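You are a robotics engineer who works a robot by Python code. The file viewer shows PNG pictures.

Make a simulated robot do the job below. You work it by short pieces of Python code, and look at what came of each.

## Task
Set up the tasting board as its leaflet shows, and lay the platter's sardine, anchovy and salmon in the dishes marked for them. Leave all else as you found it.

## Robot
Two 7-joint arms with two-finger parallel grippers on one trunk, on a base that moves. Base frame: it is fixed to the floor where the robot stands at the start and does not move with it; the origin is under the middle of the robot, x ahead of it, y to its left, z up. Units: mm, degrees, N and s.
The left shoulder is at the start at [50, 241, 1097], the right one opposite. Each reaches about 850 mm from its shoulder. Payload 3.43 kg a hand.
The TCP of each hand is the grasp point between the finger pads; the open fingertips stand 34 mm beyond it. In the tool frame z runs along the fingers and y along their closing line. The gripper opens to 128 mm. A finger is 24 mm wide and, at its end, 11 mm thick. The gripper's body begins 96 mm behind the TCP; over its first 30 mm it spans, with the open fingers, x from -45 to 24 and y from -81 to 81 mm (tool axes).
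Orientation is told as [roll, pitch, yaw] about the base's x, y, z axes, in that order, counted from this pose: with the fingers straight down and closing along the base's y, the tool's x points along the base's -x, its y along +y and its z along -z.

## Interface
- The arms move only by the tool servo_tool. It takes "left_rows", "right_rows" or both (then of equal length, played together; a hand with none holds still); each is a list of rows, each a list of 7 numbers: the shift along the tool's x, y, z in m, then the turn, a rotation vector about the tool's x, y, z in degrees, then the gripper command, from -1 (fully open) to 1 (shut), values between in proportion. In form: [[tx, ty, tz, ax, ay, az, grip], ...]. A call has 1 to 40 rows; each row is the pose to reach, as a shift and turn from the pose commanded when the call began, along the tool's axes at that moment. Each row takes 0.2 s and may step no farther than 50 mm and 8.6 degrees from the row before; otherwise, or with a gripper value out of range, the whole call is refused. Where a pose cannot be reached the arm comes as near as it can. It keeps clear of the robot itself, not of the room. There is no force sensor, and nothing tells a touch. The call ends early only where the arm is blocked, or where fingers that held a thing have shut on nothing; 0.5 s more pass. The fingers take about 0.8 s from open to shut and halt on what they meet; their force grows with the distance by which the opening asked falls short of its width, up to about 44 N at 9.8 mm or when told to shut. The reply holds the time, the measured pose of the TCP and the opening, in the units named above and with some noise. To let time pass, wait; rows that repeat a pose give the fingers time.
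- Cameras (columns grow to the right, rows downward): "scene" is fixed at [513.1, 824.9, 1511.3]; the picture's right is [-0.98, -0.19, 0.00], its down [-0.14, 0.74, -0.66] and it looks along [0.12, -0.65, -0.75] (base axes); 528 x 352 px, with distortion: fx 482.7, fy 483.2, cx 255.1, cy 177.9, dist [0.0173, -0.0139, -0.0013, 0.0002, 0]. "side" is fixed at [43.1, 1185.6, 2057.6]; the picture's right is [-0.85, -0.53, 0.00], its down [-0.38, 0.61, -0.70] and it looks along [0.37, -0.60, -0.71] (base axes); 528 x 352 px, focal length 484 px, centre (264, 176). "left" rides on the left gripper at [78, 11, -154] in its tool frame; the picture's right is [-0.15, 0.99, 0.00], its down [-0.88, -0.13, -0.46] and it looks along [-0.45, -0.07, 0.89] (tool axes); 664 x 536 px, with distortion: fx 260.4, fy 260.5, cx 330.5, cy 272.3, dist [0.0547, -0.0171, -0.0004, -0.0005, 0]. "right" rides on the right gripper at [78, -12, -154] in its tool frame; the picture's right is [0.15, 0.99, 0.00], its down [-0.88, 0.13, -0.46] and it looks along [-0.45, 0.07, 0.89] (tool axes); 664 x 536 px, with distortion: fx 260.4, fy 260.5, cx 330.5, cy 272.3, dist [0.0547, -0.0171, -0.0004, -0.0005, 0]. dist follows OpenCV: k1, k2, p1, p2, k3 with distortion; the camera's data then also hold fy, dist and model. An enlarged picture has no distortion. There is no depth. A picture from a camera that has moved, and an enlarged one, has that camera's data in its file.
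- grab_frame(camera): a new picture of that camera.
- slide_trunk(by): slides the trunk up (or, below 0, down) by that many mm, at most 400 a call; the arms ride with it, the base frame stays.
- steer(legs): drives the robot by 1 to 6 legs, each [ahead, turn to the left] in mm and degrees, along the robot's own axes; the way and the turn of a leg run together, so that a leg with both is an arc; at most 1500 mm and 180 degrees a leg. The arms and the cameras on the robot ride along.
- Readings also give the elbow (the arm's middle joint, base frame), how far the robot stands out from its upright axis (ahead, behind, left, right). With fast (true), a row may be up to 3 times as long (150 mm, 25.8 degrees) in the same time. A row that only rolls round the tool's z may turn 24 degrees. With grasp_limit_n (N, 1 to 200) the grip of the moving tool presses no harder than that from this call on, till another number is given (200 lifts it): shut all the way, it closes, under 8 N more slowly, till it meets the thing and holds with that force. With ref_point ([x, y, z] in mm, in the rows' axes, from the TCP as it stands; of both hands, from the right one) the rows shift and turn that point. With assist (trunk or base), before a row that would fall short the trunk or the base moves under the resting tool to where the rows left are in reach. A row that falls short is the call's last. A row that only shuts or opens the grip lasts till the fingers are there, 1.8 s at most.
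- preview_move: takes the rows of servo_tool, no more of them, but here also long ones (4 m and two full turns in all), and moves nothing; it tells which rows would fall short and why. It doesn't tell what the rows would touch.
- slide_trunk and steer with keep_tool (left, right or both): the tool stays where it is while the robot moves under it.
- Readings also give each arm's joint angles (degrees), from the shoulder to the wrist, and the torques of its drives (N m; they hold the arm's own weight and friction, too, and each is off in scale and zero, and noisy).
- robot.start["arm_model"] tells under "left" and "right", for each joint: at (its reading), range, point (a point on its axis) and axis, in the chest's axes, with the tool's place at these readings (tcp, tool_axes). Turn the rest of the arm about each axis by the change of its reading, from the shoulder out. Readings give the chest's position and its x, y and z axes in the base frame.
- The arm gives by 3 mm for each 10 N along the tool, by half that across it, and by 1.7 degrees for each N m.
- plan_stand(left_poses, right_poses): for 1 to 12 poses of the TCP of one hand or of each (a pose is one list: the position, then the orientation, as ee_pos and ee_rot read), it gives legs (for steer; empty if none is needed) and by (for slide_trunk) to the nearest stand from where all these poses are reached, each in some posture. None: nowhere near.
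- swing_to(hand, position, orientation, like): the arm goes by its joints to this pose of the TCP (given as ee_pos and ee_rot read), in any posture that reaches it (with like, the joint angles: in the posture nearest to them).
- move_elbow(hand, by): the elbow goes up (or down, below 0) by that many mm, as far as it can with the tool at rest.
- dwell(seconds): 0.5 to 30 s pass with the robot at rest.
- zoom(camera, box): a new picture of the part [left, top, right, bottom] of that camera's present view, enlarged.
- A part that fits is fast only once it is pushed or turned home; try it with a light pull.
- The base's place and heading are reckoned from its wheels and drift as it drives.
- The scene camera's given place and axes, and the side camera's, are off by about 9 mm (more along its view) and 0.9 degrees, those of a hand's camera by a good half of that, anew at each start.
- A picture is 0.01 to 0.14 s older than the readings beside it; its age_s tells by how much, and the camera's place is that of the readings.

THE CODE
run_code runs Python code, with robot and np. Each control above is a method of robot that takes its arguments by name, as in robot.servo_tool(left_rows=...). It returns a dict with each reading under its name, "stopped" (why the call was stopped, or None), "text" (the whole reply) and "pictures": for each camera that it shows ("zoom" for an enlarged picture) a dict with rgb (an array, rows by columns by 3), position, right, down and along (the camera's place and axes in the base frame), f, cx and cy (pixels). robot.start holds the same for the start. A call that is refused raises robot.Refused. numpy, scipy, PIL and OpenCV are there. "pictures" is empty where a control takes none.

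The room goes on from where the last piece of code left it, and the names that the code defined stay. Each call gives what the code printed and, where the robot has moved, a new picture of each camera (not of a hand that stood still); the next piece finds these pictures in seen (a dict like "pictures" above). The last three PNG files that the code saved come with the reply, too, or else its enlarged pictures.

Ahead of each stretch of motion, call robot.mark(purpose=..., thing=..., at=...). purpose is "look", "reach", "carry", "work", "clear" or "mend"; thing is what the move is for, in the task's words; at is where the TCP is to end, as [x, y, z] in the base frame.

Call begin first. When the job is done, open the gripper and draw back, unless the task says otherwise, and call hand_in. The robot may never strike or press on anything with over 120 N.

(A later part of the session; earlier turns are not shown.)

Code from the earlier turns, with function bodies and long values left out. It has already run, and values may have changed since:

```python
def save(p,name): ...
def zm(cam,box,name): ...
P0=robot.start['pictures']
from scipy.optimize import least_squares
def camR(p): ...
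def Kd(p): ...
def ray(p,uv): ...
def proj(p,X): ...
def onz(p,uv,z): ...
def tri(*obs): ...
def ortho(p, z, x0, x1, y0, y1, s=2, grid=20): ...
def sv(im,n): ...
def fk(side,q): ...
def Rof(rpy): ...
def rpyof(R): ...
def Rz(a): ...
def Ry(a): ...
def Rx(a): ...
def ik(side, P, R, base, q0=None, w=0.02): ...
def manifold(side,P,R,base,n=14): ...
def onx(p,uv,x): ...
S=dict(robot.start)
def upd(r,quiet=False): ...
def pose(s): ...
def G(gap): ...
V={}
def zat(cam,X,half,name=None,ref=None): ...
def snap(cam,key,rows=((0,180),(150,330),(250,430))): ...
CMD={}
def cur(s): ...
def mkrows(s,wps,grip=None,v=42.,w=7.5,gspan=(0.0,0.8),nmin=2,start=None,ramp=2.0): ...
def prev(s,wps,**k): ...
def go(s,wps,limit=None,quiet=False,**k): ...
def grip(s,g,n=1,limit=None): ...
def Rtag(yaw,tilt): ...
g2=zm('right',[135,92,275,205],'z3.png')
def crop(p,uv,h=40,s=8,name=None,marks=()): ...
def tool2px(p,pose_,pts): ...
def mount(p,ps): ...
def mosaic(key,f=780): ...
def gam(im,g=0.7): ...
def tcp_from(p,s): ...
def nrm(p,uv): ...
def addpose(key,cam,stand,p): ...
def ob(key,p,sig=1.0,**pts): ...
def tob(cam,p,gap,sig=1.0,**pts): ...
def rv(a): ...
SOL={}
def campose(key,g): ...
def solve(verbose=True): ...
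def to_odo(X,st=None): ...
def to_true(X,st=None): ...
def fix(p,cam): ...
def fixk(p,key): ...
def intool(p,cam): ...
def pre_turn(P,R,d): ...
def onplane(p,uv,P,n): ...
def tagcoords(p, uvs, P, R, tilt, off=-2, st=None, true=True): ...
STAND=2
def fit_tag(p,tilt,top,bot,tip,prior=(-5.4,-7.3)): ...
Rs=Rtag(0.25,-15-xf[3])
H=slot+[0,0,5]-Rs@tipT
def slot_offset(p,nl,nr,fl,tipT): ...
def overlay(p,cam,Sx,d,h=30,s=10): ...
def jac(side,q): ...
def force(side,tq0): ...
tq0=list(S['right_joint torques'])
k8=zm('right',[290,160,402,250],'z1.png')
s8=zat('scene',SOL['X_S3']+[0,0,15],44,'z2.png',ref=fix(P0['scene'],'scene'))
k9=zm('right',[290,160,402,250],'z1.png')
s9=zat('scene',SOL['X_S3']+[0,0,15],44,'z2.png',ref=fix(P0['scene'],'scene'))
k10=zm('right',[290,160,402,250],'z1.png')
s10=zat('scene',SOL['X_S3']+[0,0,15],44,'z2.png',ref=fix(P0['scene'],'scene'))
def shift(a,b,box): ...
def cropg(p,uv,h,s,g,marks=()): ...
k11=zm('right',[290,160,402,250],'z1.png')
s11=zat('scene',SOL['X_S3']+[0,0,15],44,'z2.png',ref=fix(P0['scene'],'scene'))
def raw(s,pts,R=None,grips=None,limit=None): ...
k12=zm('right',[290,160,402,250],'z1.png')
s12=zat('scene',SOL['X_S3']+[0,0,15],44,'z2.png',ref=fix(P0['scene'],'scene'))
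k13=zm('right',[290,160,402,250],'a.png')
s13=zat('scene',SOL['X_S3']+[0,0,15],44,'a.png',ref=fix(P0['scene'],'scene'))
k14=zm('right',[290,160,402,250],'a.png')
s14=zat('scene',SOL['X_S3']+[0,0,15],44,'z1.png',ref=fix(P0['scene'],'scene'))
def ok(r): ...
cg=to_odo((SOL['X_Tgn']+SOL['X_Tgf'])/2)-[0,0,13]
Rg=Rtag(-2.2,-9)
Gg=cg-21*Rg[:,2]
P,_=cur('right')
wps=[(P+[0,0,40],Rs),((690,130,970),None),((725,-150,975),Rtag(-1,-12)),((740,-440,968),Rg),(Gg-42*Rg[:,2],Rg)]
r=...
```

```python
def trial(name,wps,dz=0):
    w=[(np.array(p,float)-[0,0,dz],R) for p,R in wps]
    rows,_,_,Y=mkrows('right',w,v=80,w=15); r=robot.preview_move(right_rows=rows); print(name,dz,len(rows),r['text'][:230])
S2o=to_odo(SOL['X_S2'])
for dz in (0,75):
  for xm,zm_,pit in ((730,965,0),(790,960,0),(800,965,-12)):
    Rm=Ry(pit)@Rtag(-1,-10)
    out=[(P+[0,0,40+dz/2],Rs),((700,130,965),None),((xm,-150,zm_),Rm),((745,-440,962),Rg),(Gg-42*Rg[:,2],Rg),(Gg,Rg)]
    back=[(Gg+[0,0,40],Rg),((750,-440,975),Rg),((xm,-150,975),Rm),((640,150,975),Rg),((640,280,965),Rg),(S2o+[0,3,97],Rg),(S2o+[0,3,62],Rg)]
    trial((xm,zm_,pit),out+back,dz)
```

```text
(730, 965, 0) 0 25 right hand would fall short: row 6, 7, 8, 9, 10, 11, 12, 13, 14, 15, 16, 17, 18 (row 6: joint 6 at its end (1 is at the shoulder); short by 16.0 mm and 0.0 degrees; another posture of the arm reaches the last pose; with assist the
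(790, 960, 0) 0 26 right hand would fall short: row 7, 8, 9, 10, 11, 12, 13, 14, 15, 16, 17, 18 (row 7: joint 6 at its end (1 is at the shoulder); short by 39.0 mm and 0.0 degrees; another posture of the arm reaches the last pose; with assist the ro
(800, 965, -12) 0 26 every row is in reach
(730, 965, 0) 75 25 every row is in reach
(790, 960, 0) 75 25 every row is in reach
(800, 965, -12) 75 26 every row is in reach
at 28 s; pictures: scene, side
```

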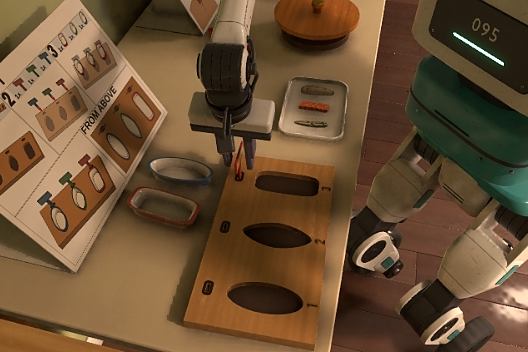

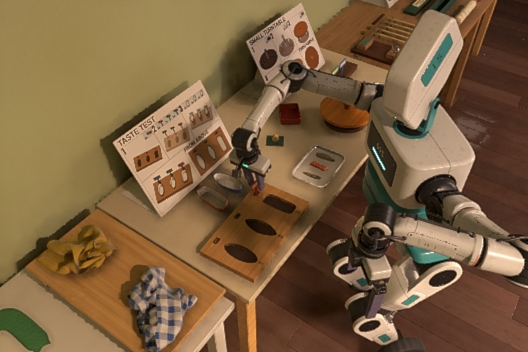

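```python
print([onz(fix(P0['scene'],'scene'),(405,80),z) for z in(700,780)])
robot.mark(purpose='clear',thing='salmon tag',at=(P+[0,0,75]).tolist())
r=upd(robot.slide_trunk(by=75)); CMD.clear()
p_=robot.grab_frame(camera='right')['pictures']['right']; Pt,Rt=tcp_from(p_,'right'); print(Pt,rpyof(Rt))
CMD['right']=((Pt+pose('right')[0])/2,Rs)
k17=zm('right',[290,160,402,250],'a.png'); k17b=zm('right',[325,0,437,90],'a.png')
wps=[((700,100,968),None),((730,-150,965),Rtag(-1,-11)),((743,-440,958),Rg),(Gg-42*Rg[:,2],Rg)]
r=prev('right',wps+[(Gg,Rg)],grip=G(36))
if ok(r):
    robot.mark(purpose='reach',thing='anchovy tag',at=Gg.tolist())
    r=go('right',wps,grip=G(36))
    t16=zat('right',cg,56,'z1.png'); print(tcp_from(t16,'right')[0],rpyof(tcp_from(t16,'right')[1]),rpyof(Rg))
    t16b=zm('right',[280,260,392,350],'z2.png')
    g16=zat('right',(535,-610,830),100,'z3.png')
```

```text
[array([ 331.43, -309.48,  700.  ]), array([ 350.06, -197.08,  780.  ])]
stopped: None t 29.3 base [204.6, 20.2, 42.4] chest [203.6, 18.5, 1172.7]
right [675.6, 232.3, 968.6] [0.0, -15.0, -89.7] 29.9 [106.3, 20.8, -111.5, 77.3, -70.4, 93.7, 3.7]
left [187.7, 522.1, 1122.6] [0.0, 0.0, 42.3] 128.1 [4.0, 117.3, 15.9, 114.8, 123.3, -95.2, 29.3]
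[676.12 231.51 968.77] [  0.03 -15.07 -89.72]
21 every row is in reach
right 20 rows; t 33.7 pos [ 742.8 -524.6  939.1] err [0.58 1.23 1.2 ] rot [0.0, -9.0, -92.1] roterr [-0.  -0.   0.1] gap 35.8 
 q [90.4, 127.7, -89.9, 78.8, -99.3, 89.7, -94.5] tq [-4.53, 1.21, 5.0, 0.43, -0.36, -0.28, -0.03] chest [203.5, 18.4, 1172.8] base [204.6, 20.2, 42.4]
[ 743.64 -526.44  938.88] [  0.09  -8.98 -92.09] [ -0.   -9.  -92.2]
at 34 s; pictures: scene, right, left, side, z1.png, z2.png, z3.png
```

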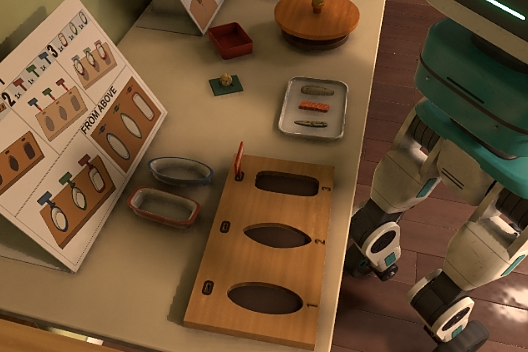

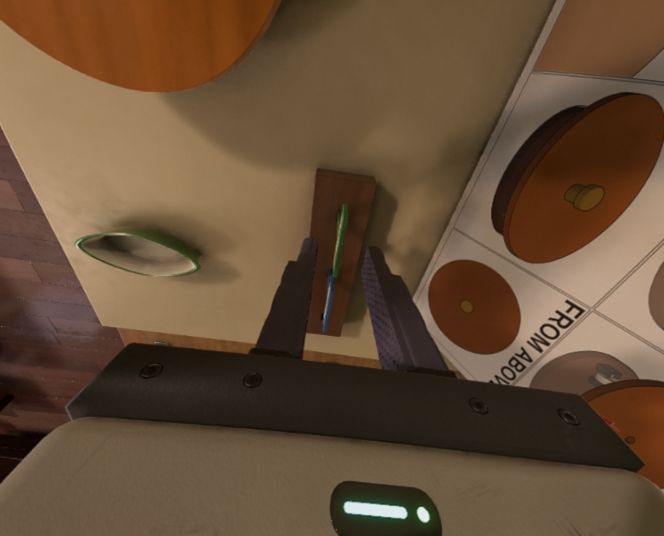

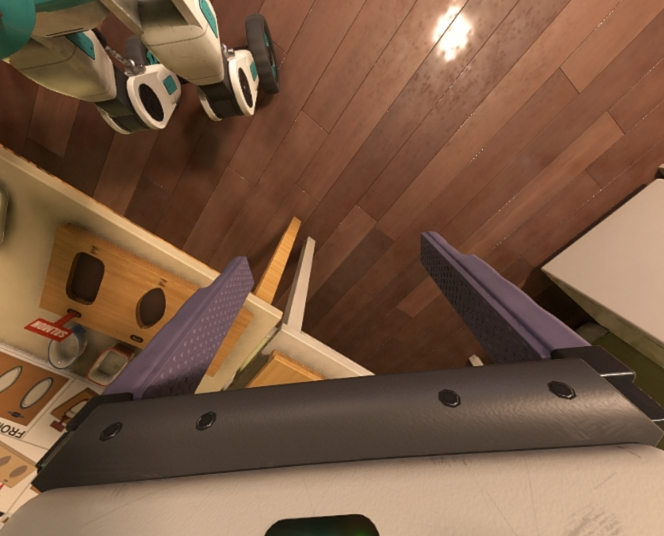

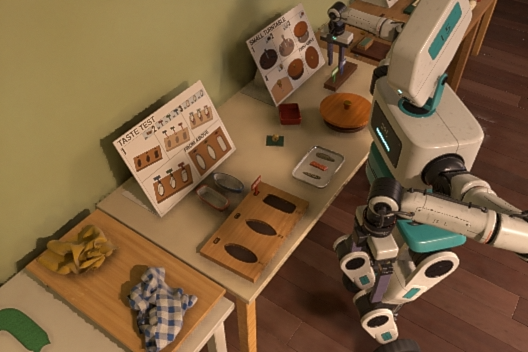

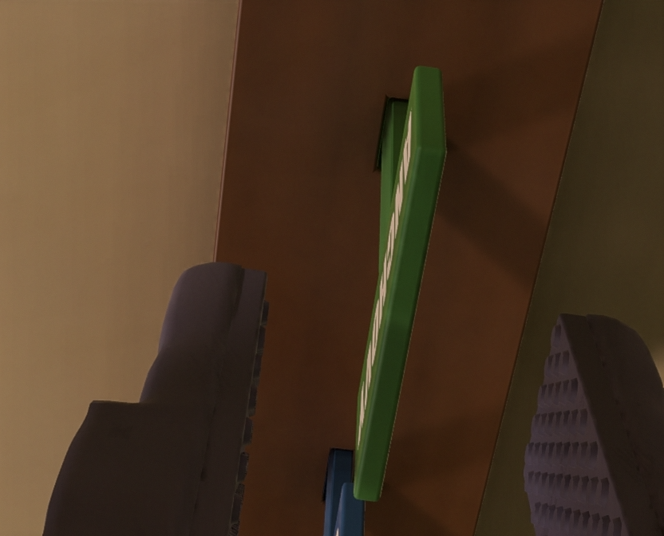

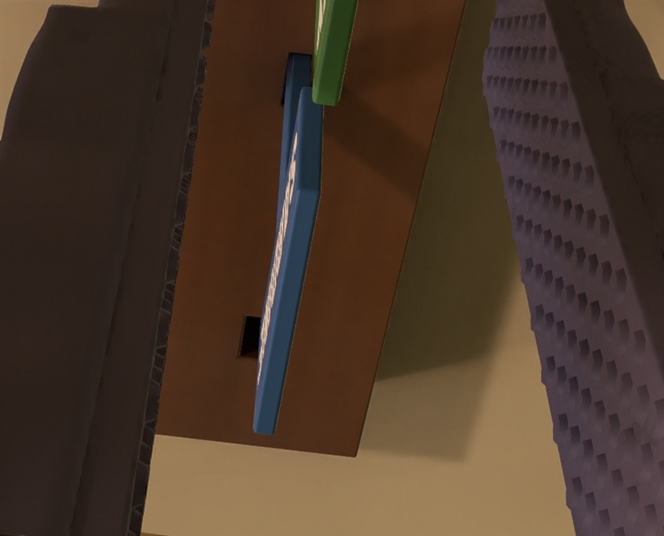

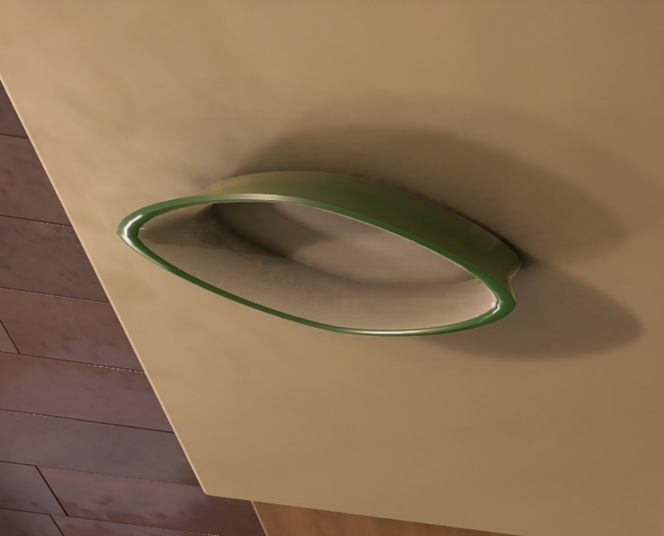

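```python
def fixc(p,cam,ps=None):
    # camera placed by the commanded pose
    P,R=ps if ps else cur(cam); q=intool(p,cam); M=R@camR(q); q.update(position=P+R@q['position'],right=M[:,0],down=M[:,1],along=M[:,2]); return q
ps16=cur('right')
addpose('R16','right',2,t16); ob('R16',t16,2,Tgn=(431,151),Tgf=(366,500)); ob('R16',t16b,2,Tbn=(309,192),Tbf=(263,433))
ob('R16',g16,2,GDa=(118,232),GDb=(515,303)); ob('R2',g2,3,GDa=(73,84),GDb=(572,461))
solve(0); print(SOL['st2'],SOL['n_R16'],SOL['pl_tagtop'],SOL['X_GDa'],SOL['X_GDb']); zt_=SOL['pl_tagtop'][0]; zb=SOL['pl_board'][0]
q=fixc(t16,'right'); a,b=onz(q,(431,151),zt_-0.7),onz(q,(366,500),zt_-0.7); print(a,b,np.linalg.norm(a-b),np.degrees(np.arctan2(-(a-b)[0],(a-b)[1])))
q=fixc(t16b,'right'); a2,b2=onz(q,(309,192),zt_-0.7),onz(q,(263,433),zt_-0.7); print(a2,b2,np.linalg.norm(a2-b2),np.degrees(np.arctan2(-(a2-b2)[0],(a2-b2)[1])))
cg2=(a+b)/2-[0.2,0,13]; print(cg2-cg)
if np.linalg.norm(cg2-cg)<5:
    Rg=Rtag(-2.3,-9); Gg=cg2-21*Rg[:,2]
    robot.mark(purpose='reach',thing='anchovy tag',at=Gg.tolist())
    r=go('right',[(Gg,Rg)],grip=G(18),v=25)
    r=grip('right',1.0)
    t18=zm('right',[290,190,402,280],'z1.png')
```

```text
cost 49.96683579253503 [('R1', 'Bf3', [2.4, 0.4]), ('L1', 'P2b', [-3.0, -0.1]), ('right', 'neR', [-2.4])]
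[-2.9   1.1   0.51] [-0.12  0.12 -0.14 -0.    0.01 -0.01] [888.9] [ 454.72 -603.11  822.33] [ 588.31 -616.22  821.89]
[ 742.88 -506.71  888.2 ] [ 740.82 -564.2   888.2 ] 57.52355576207585 -2.0538100820694694
[ 740.31 -581.87  888.2 ] [ 738.06 -639.5   888.2 ] 57.66826811501271 -2.233665162098506
[-0.19  0.22 -0.48]
right 4 rows; t 35.0 pos [ 743.3 -531.2  894.8] err [ 1.52  0.97 -1.14] rot [-0.1, -9.1, -92.1] roterr [-0.1   0.1   0.18] gap 18.9 
 q [94.8, 127.3, -98.5, 76.9, -100.9, 84.0, -94.9] tq [-4.7, -0.22, 5.04, 0.67, -0.28, -0.08, 0.02] chest [204.0, 18.5, 1173.8] base [204.6, 20.2, 42.4]
right gap 2.8 pos [743.2, -531.3, 894.8] [-0.1, -9.1, -92.1] stopped None tq [-4.01, -0.66, 4.65, 0.51, -0.23, -0.16, 0.0]
at 36 s; pictures: scene, right, side, z1.png
```

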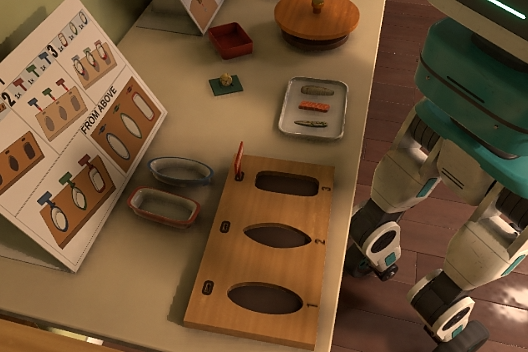

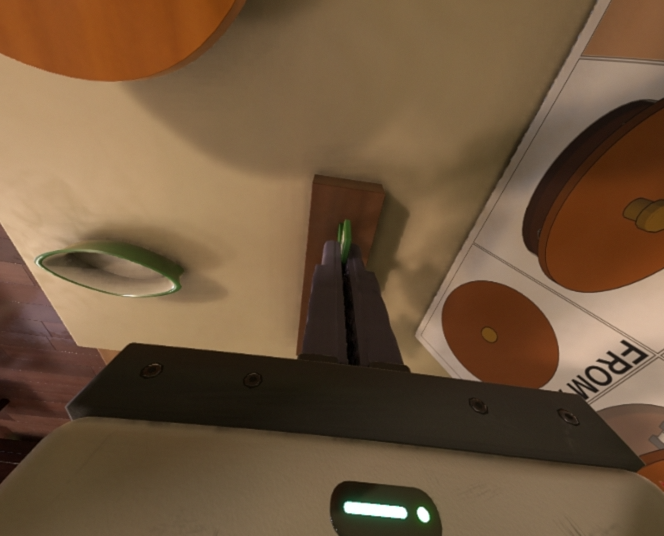

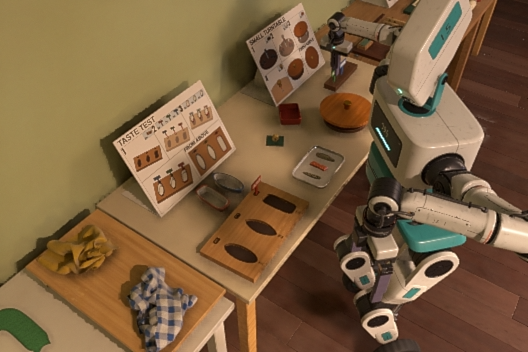

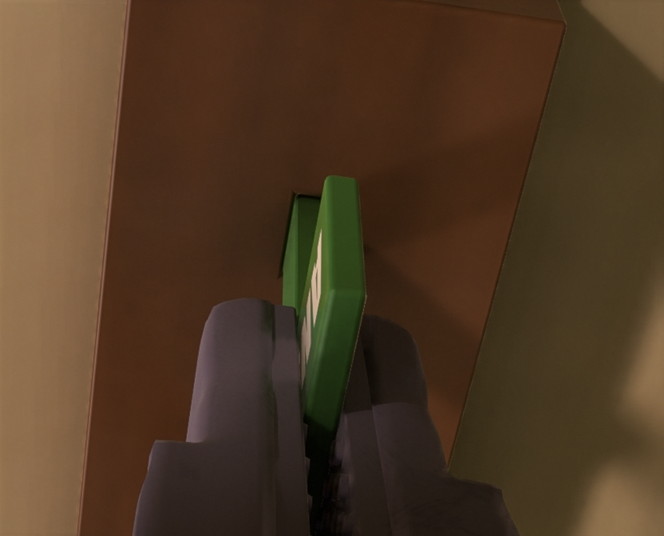

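```python
Rs2=Rtag(0.25,-9); H2=np.array([675.5,345.9+3.3,zb+92+8])
wps=[(Gg+[0,0,14],Rg),(Gg+[0,0,32],Rg),((741,-470,975),Rg),((720,-150,990),Rtag(-1,-9)),((655,170,995),Rs2),((658,295,988),Rs2),(H2+[-2,-3,25],Rs2),(H2,Rs2)]
r=prev('right',wps+[(H2-[0,0,35],Rs2)])
if ok(r):
    robot.mark(purpose='carry',thing='anchovy tag',at=(H2-[0,0,27]).tolist())
    r=go('right',wps,ramp=4)
    k19=zm('right',[290,170,402,260],'z1.png'); print(tcp_from(k19,'right')[0],rpyof(tcp_from(k19,'right')[1]))
    s19=zat('scene',SOL['X_S2']+[0,0,15],44,'z2.png',ref=fix(P0['scene'],'scene'))
    s19b=zat('side',SOL['X_S2']+[0,0,15],44,'z3.png',ref=fix(P0['side'],'side'))
```

```text
26 every row is in reach
right 27 rows; t 41.6 pos [675.6 350.8 928.8] err [0.1  1.6  3.98] rot [-0.2, -8.9, -89.9] roterr [ 0.1   0.2  -0.18] gap 2.5 
 q [90.8, 1.5, -95.2, 43.4, -86.4, 95.9, -6.1] tq [14.18, 0.47, 1.13, -0.59, -0.31, -0.68, -0.1] chest [202.7, 18.3, 1172.9] base [204.5, 20.2, 42.4]
[674.19 348.96 928.3 ] [ -0.06  -8.9  -89.8 ]
at 42 s; pictures: scene, right, side, z1.png, z2.png, z3.png
```

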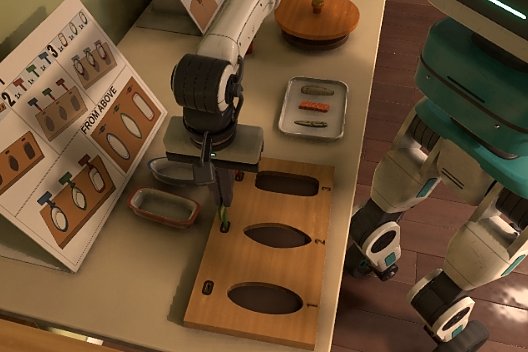

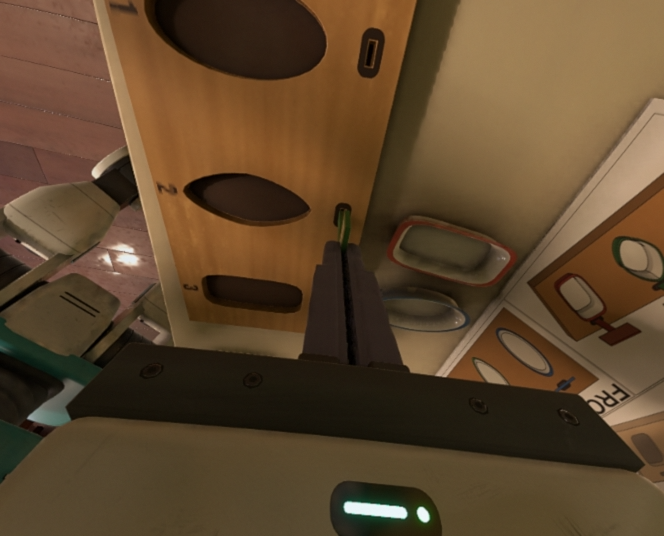

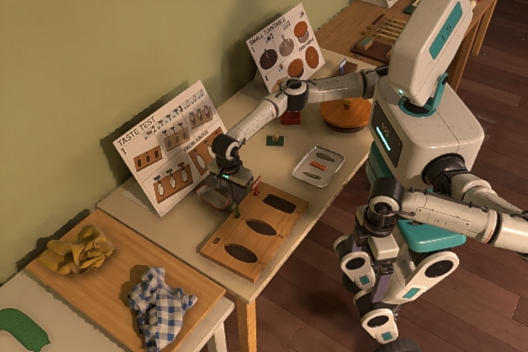

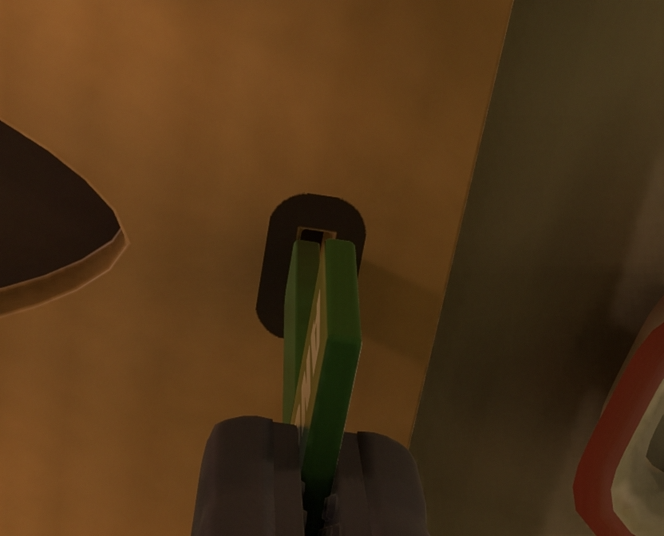

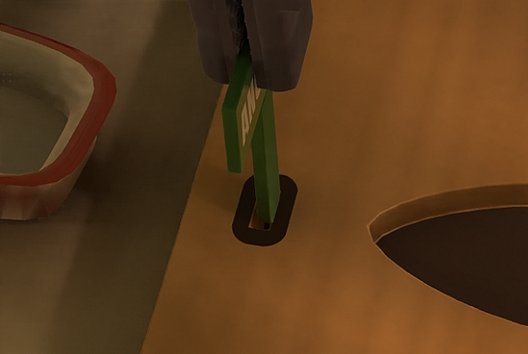

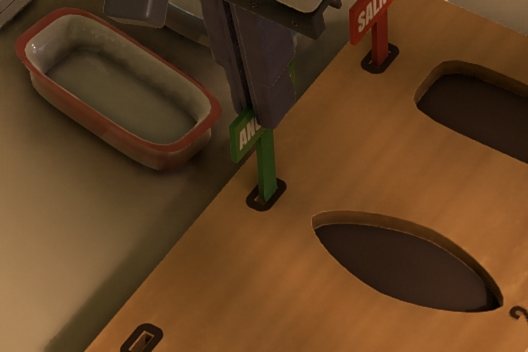

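```python
h19=zat('side',SOL['X_Tbn']+[0,0,-20],44,'z1.png',ref=fix(P0['side'],'side'))
sv(np.hstack([cropg(s19,(258,165),90,5,0.8),cropg(s19b,(260,165),50,9,0.8)]),'z2.png')
sv(cropg(k19,(320,290),110,4,0.8),'z3.png')
print('hand',tagcoords(intool(k19,'right'),[(343,342),(341,240),(308,241)],np.zeros(3),np.eye(3),-9,off=0,true=False))
print('hand before',tagcoords(intool(t18,'right'),[(347,292),(342,177)],np.zeros(3),np.eye(3),-9,off=0,true=False))
print(proj(fix(h19,'side'),[SOL['X_'+n] for n in('Hf','Hb','Hff','Tbn')]))
```

```text
hand [[  24.59  -22.88]
 [  26.1   -48.36]
 [   1.65 -105.37]]
hand before [[ 25.03  -6.33]
 [ 25.21 -34.13]]
[[238.91 296.92]
 [167.96 271.47]
 [370.31 158.35]
 [264.1  153.21]]
at 42 s; pictures: z1.png, z2.png, z3.png
```

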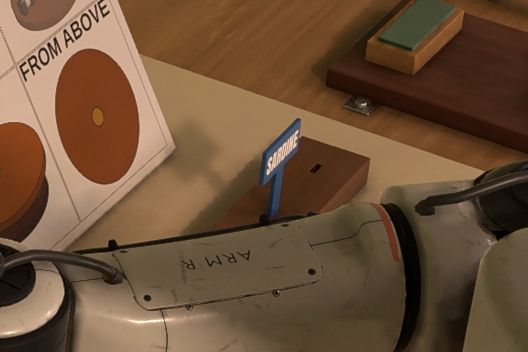

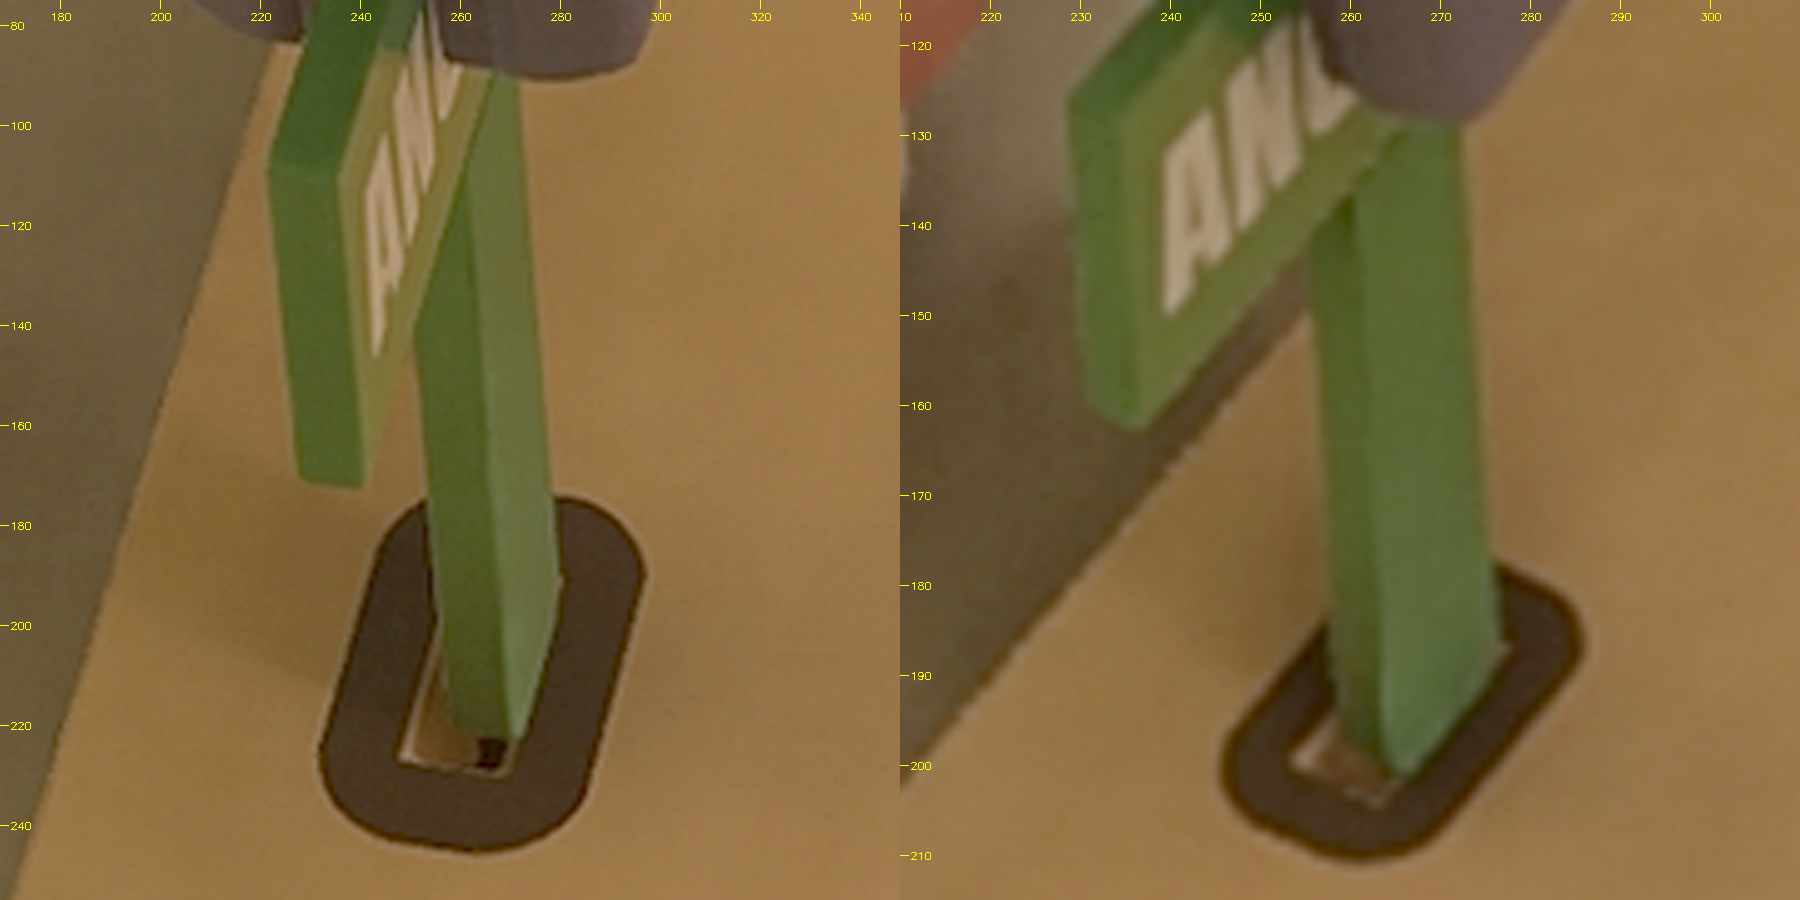

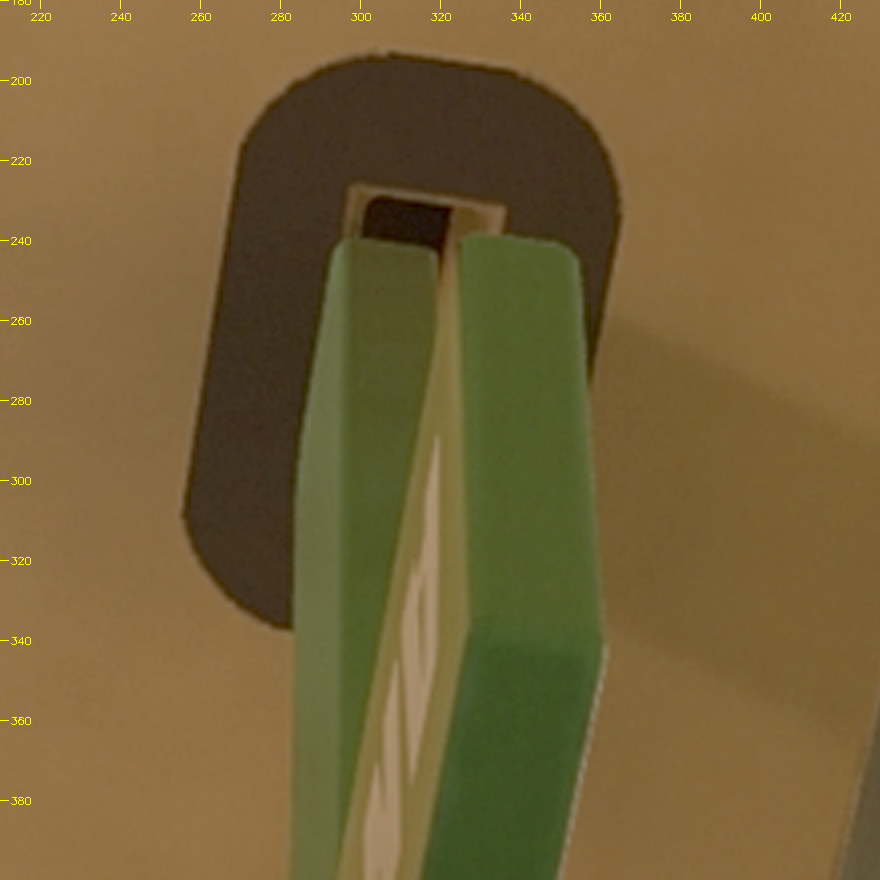

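```python
def anchored(p,cam,X,uv):
    q=fix(p,cam) if cam in('scene','side') else p; d=np.array(uv)-proj(q,X)[0]; q=dict(q); q['cx']+=d[0]; q['cy']+=d[1]; return q
def totrue_cam(q,st=None):
    q=dict(q); Q=Rz(SOL['st%d'%(st or STAND)][2]); M=Q@camR(q); q.update(position=to_true(q['position'],st),right=M[:,0],down=M[:,1],along=M[:,2]); return q
Qb=Rz(0.75)
def fit3(Sx,views):
    def f(x):
        R=Qb@rv(x[3:]); return np.concatenate([((proj(q,Sx+Qb@x[:3]+np.array(L,float)@R.T)-np.array(uv))/sg).ravel() for q,L,uv,sg in views]+[[x[5]/1.0]])
    s=least_squares(f,np.zeros(6)); print('tip offset, rot',s.x,'sd',np.sqrt(np.diag(np.linalg.inv(s.jac.T@s.jac))),'res',s.fun.round(1)); return s.x
S2=SOL['X_S2']
qs=anchored(s19,'scene',S2,(264.5,209.5)); qd=anchored(s19b,'side',S2,(265.5,194)); qh=anchored(totrue_cam(fix(k19,'right')),'right',S2+Qb@[0,7.35,0],(317,228.5))
x19=fit3(S2,[(qs,[(-1.9,28.8,84.8),(-1.9,28.8,56.2),(-1.9,4.5,0),(1.9,28.8,84.8),(1.9,28.8,56.2)],[(235.5,110),(240.3,172.5),(270.7,222.5),(221.5,108),(228,170.8)],1),
 (qd,[(-1.9,28.8,84.8),(-1.9,28.8,56.2),(-1.9,4.5,0)],[(234.5,128.5),(236.5,163),(266.3,201)],0.7),
 (qh,[(0,28.8,84.8),(0,28.8,56.2),(0,4.5,0)],[(344,339),(339.5,239.5),(307,240)],1.5)])
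```

```text
tip offset, rot [-1.28  0.35  0.68 -0.23 -0.07 -0.35] sd [0.21 0.29 0.46 0.14 0.25 0.73] res [-0.1 -0.9  0.8  1.8  0.5  0.8 -0.2 -1.1 -0.6  1.3 -1.  -0.8 -0.4  0.6 -1.3  0.4 -0.5  0.7 -0.2 -0.8 -0.   2.3 -0.4]
at 42 s; pictures: none, as the robot has not moved
```

```python
robot.mark(purpose='mend',thing='anchovy tag',at=(H2+[1.3,-0.3,-5]).tolist())
r=raw('right',[H2+v for v in np.array([[0.4,0,4.5],[1.3,-0.3,5.5],[1.3,-0.3,1],[1.3,-0.3,-5]])])
k20=zm('right',[290,170,402,260],'z1.png'); print(tcp_from(k20,'right')[0],'tag in hand',shift(k19,k20,(300,300,365,400)))
s20=zat('scene',SOL['X_S2']+[0,0,15],44,'z2.png',ref=fix(P0['scene'],'scene'))
```

```text
right t 42.7 pos [677.1 349.6 918.7] err [ 0.3   0.7  -1.12] roterr [ 0.2   0.1  -0.17] gap 2.5 tq [19.02, 1.08, 3.29, 0.5, -0.25, 0.02, 0.03]
[675.26 348.99 918.23] tag in hand (0.04, 0.14, 0.99)
at 43 s; pictures: scene, right, side, z1.png, z2.png
```

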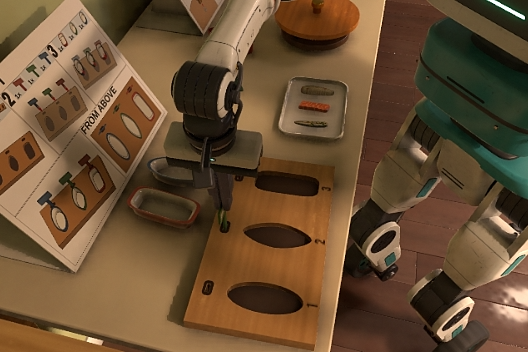

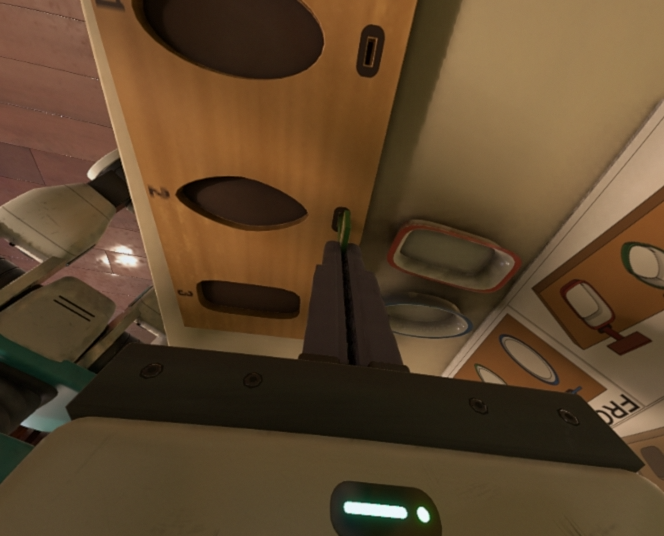

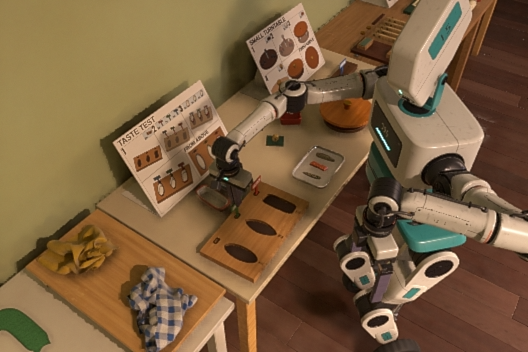

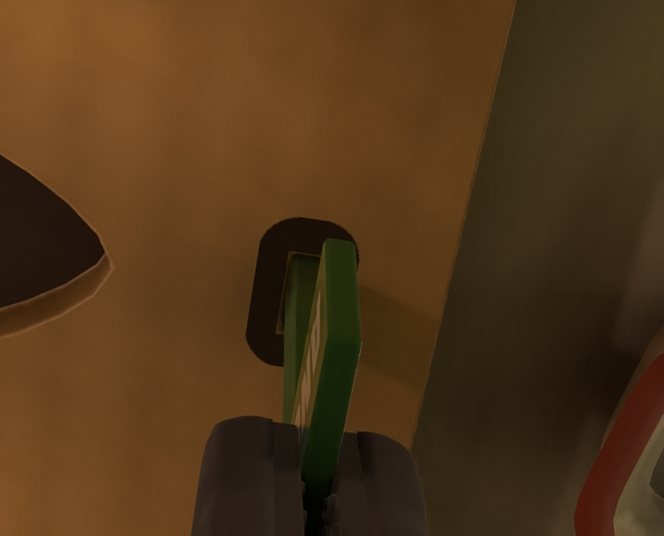

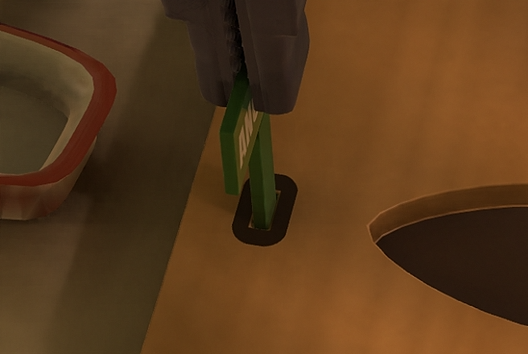

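```python
tq0=list(S['right_joint torques'])
robot.mark(purpose='work',thing='anchovy tag',at=(H2+[1.1,-0.3,-14]).tolist())
r=raw('right',[H2+[1.1,-0.3,z] for z in(-10,-16,-21,-21,-16.5)])
print('F',force('right',tq0))
k21=zm('right',[290,170,402,260],'z1.png'); print(tcp_from(k21,'right')[0],'tag in hand',shift(k19,k21,(300,300,365,400)))
s21=zat('scene',SOL['X_S2']+[0,0,15],44,'z2.png',ref=fix(P0['scene'],'scene'))
sh=shift(s19,s21,(216,95,250,160)); print(sh, proj(qs,[S2+[0,29,70],S2+[0,29,60]]))
snap('right','R21',rows=((0,180),(170,350))); V['R21']['cmd']=cur('right'); m=mosaic('R21'); sv(gam(m['rgb'][:1060]),'z3.png')
```

```text
right t 44.0 pos [674.5 348.4 910.3] err [-2.1  -0.5   1.98] roterr [ 0.1  -0.1  -0.13] gap 2.5 tq [14.9, 0.79, 2.03, 0.18, 0.13, -0.51, 0.02]
F [ 0.18  1.2  -8.29]
[676.33 348.22 910.28] tag in hand (0.08, 0.19, 0.98)
(0.55, 39.23, 0.87) [[226.2  141.36]
 [228.31 164.02]]
at 44 s; pictures: scene, right, side, z1.png, z2.png, z3.png
```

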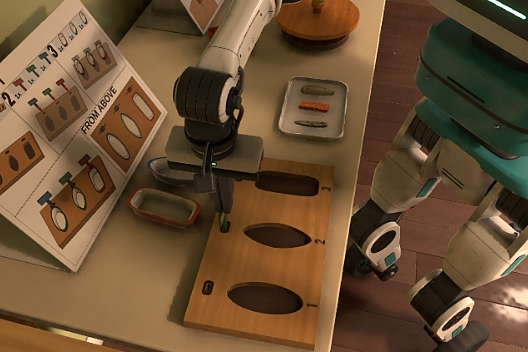

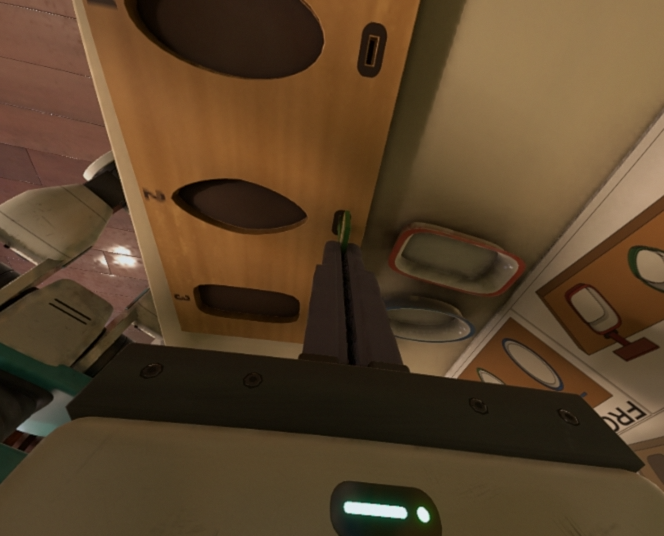

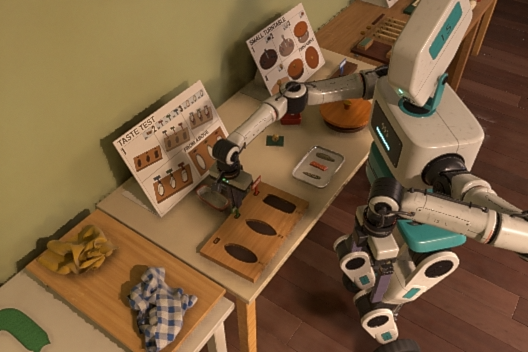

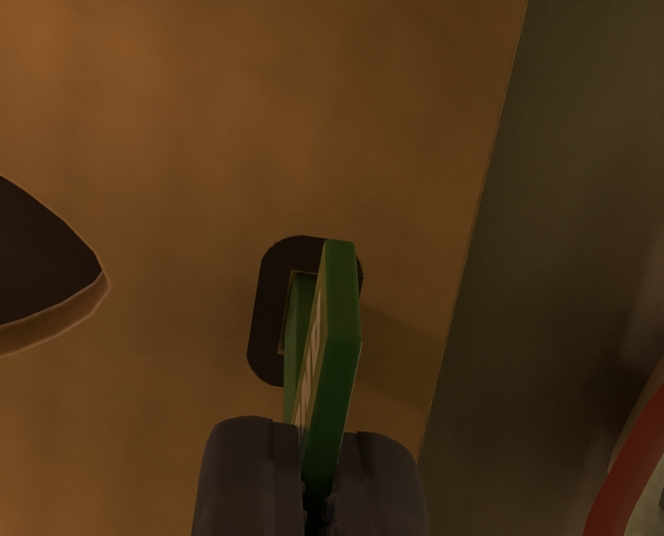

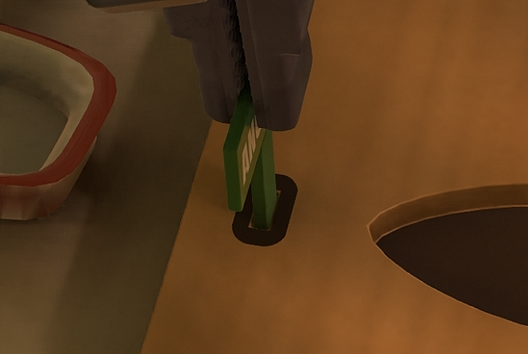

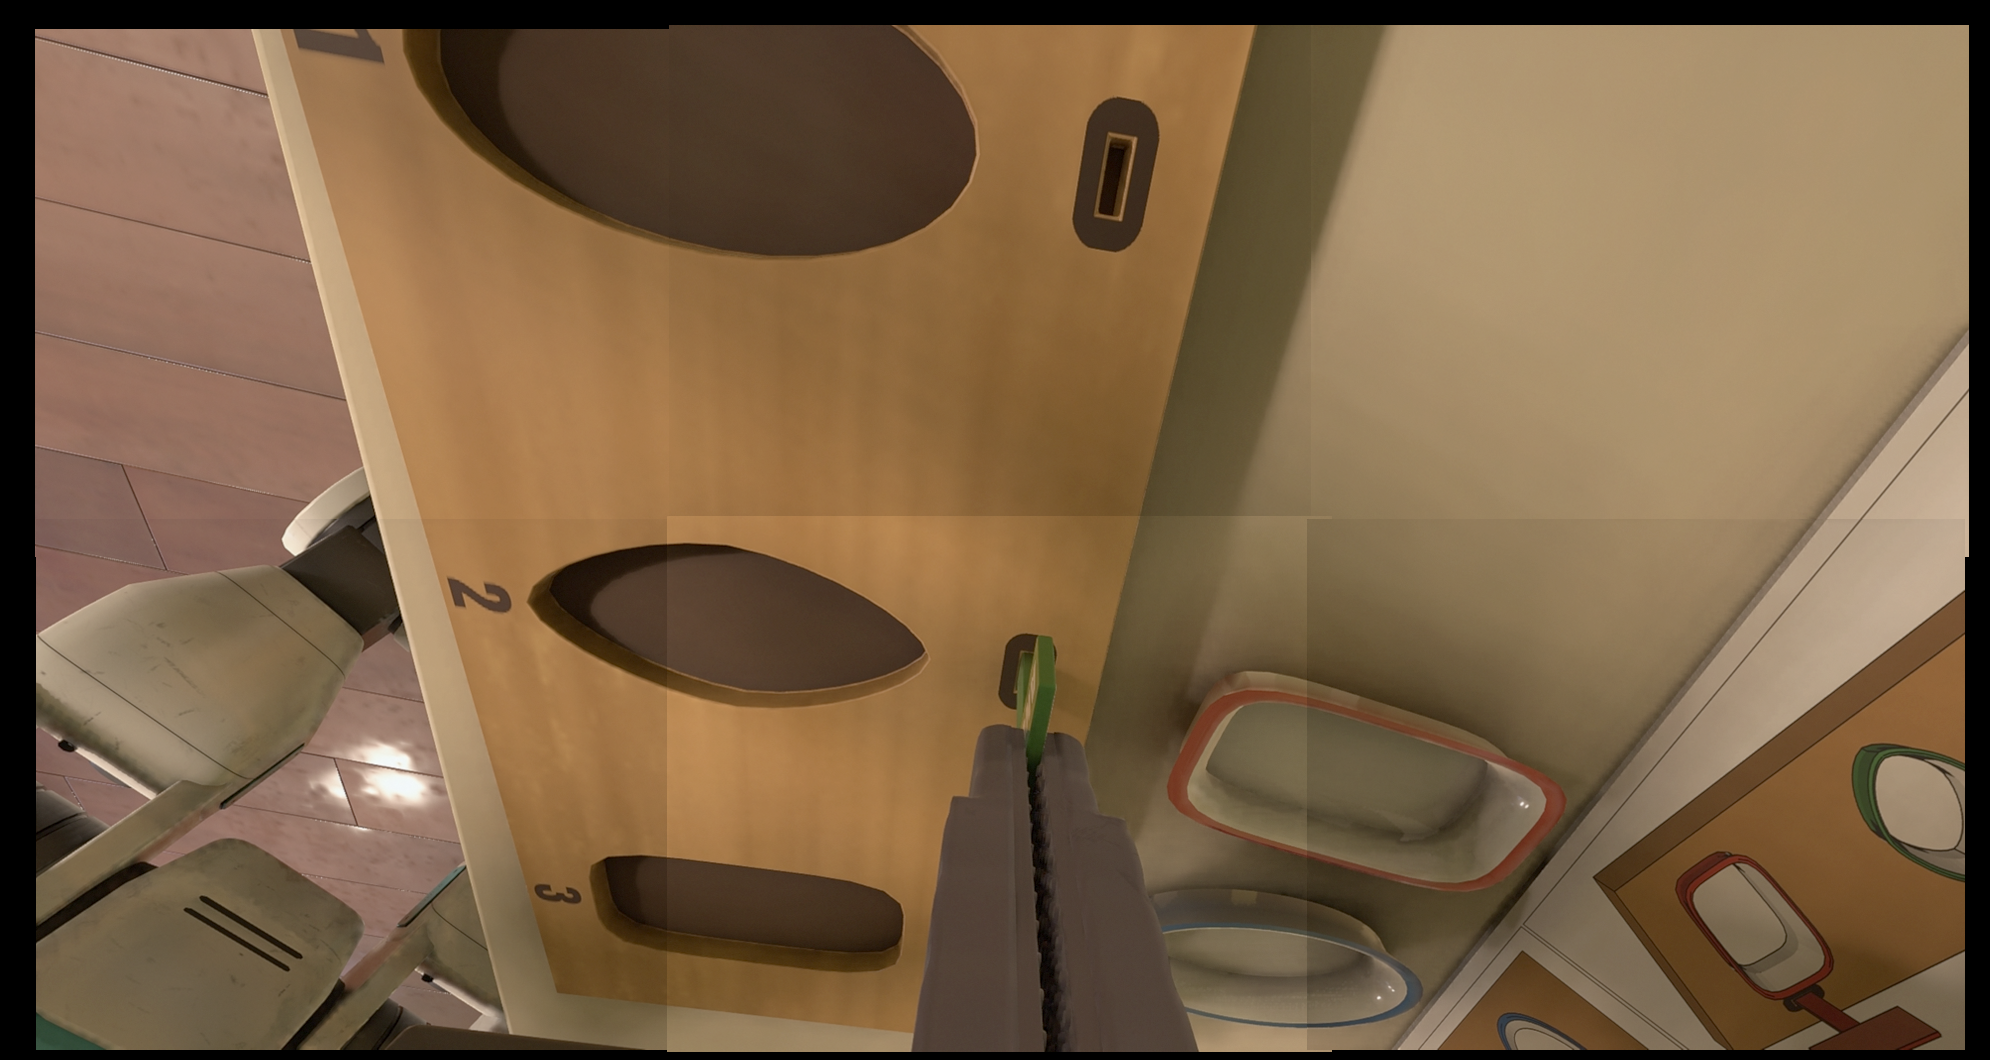

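```python
P,_=cur('right')
robot.mark(purpose='clear',thing='anchovy tag',at=(P+[0,0,40]).tolist())
r=grip('right',G(32))
cb=(a2+b2)/2-[0.2,0,13]; Rb=Rtag(-2.2,-10); Gb=cb-19*Rb[:,2]
wps=[(P+[0,0,28],Rs2),((678,280,962),None),((700,100,966),None),((730,-150,965),Rtag(-1,-10)),((740,-500,958),Rb),(Gb-44*Rb[:,2],Rb)]
r=prev('right',wps+[(Gb,Rb),(Gb+[0,0,40],Rb)],grip=G(36))
if ok(r):
    robot.mark(purpose='reach',thing='sardine tag',at=Gb.tolist())
    r=go('right',wps,grip=G(36))
    t22=zm('right',[290,190,402,280],'z1.png'); print(tcp_from(t22,'right')[0],rpyof(tcp_from(t22,'right')[1]),rpyof(Rb))
    s22=zm('scene',[120,120,350,340],'z2.png')
```

```text
right gap 31.6 pos [675.6, 349.6, 907.5] [0.1, -8.9, -89.9] stopped None tq [18.79, 1.53, 3.19, 0.12, -0.13, -0.06, 0.0]
28 every row is in reach
right 26 rows; t 50.5 pos [ 740.3 -598.9  938.7] err [0.89 0.85 1.46] rot [-0.2, -9.7, -92.0] roterr [0.31 0.19 0.17] gap 34.7 
 q [89.3, 123.6, -90.6, 59.8, -98.3, 86.1, -109.1] tq [-5.33, 1.71, 4.31, 0.68, -0.36, -0.28, -0.01] chest [204.7, 17.6, 1173.3] base [204.6, 20.2, 42.4]
[ 740.67 -600.27  938.56] [ -0.03  -9.66 -92.03] [  0.  -10.  -92.2]
at 50 s; pictures: scene, right, side, z1.png, z2.png
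```

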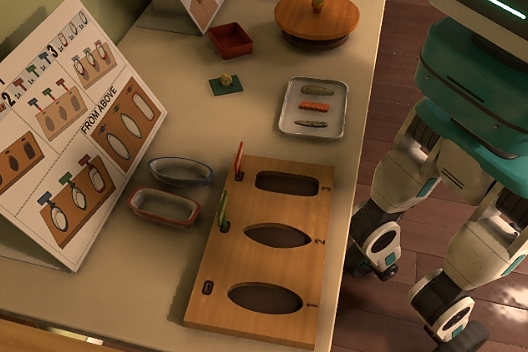

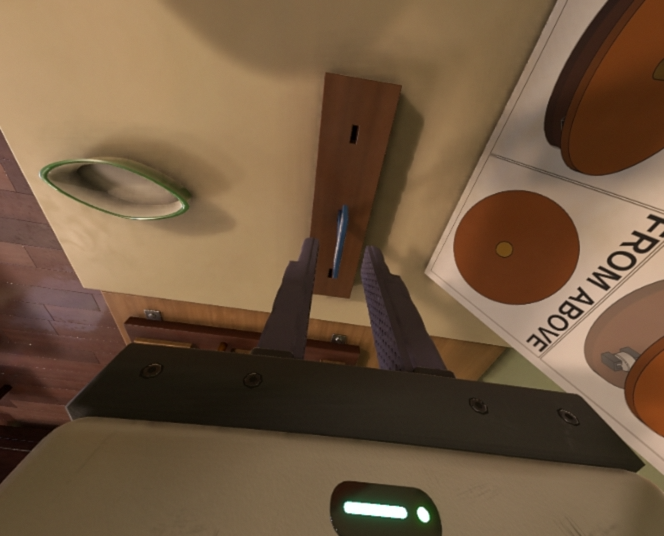

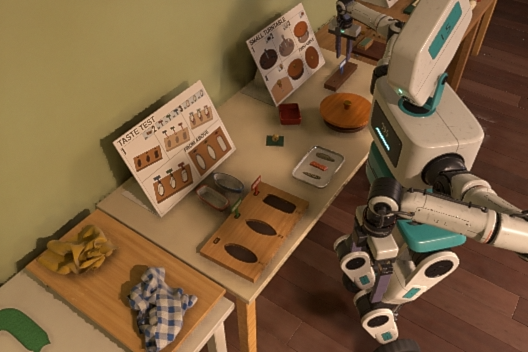

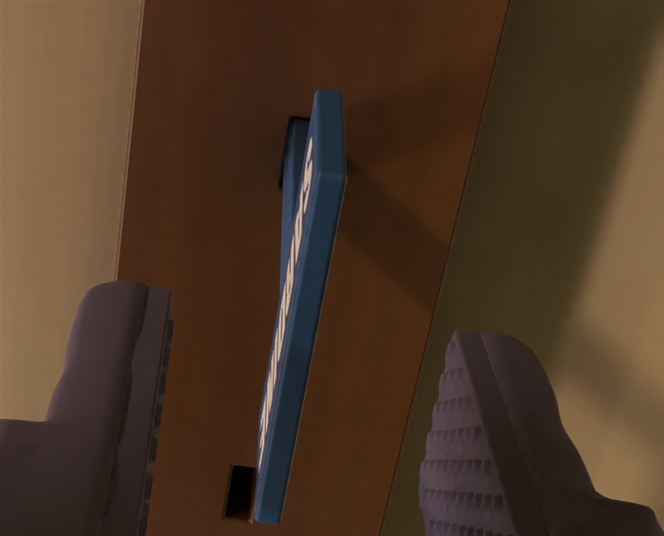

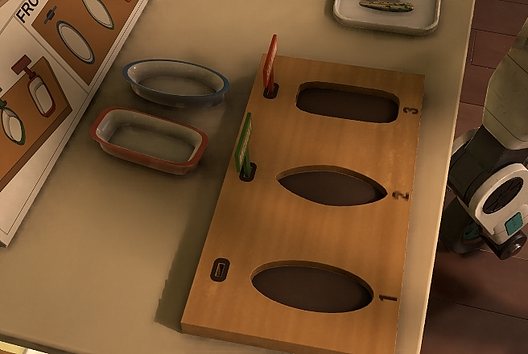

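```python
q=fix(t22,'right'); dP=cur('right')[0]-tcp_from(t22,'right')[0]
a,b=onz(q,(331,175),zt_-0.7)+dP,onz(q,(266,523),zt_-0.7)+dP; print(a,b,np.linalg.norm(a-b))
sl=np.array([onz(q,uv,SOL['pl_holder'][0]) for uv in[(290,115),(279,187)]])+dP; print(sl,sl.mean(0)+[2.9,0,0],(a+b)/2,cb)
g22=zm('right',[25,115,205,260],'a.png')
cb2=np.r_[((sl.mean(0)+[2.9,0,0])+(a+b)/2)[:2]/2,cb[2]]; Rb2=Rtag(-2.2,-10.2); Gb=cb2-19*Rb2[:,2]
robot.mark(purpose='reach',thing='sardine tag',at=Gb.tolist())
r=go('right',[(Gb,Rb2)],grip=G(18),v=25)
r=grip('right',1.0)
t23=zm('right',[290,170,402,260],'z1.png')
robot.mark(purpose='carry',thing='sardine tag',at=[675,469,896])
r=raw('right',[Gb+[0,0,z] for z in(2,5,9,14,20,28)])
t24=zm('right',[290,170,402,260],'z2.png'); print('tag in hand',shift(t23,t24,(310,330,365,450)))
```

```text
[ 740.17 -582.3   886.87] [ 738.31 -640.54  886.87] 58.26707484268084
[[ 736.76 -603.39  819.71]
 [ 736.48 -617.09  819.71]] [ 739.52 -610.24  819.71] [ 739.24 -611.42  886.87] [ 738.99 -610.68  875.2 ]
right 4 rows; t 51.6 pos [ 739.7 -607.   893. ] err [ 0.19  0.47 -0.9 ] rot [-0.1, -10.1, -92.0] roterr [0.1  0.09 0.18] gap 18.5 
 q [93.4, 122.2, -100.0, 56.4, -97.0, 79.6, -110.1] tq [-4.11, -0.42, 3.67, -0.22, -0.22, -0.21, -0.07] chest [204.7, 17.6, 1173.3] base [204.6, 20.2, 42.4]
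right gap 2.9 pos [739.9, -604.3, 894.9] [-0.1, -10.3, -92.1] stopped None tq [-4.33, -0.1, 3.81, 0.42, -0.28, -0.31, -0.09]
right t 53.9 pos [ 741.8 -607.3  921.4] err [ 2.29  0.17 -0.5 ] roterr [-0.  -0.   0.1] gap 2.9 tq [-5.12, 0.35, 3.66, -0.27, -0.25, -0.22, -0.06]
tag in hand (0.05, 0.21, 0.99)
at 54 s; pictures: scene, right, side, a.png, z1.png, z2.png
```

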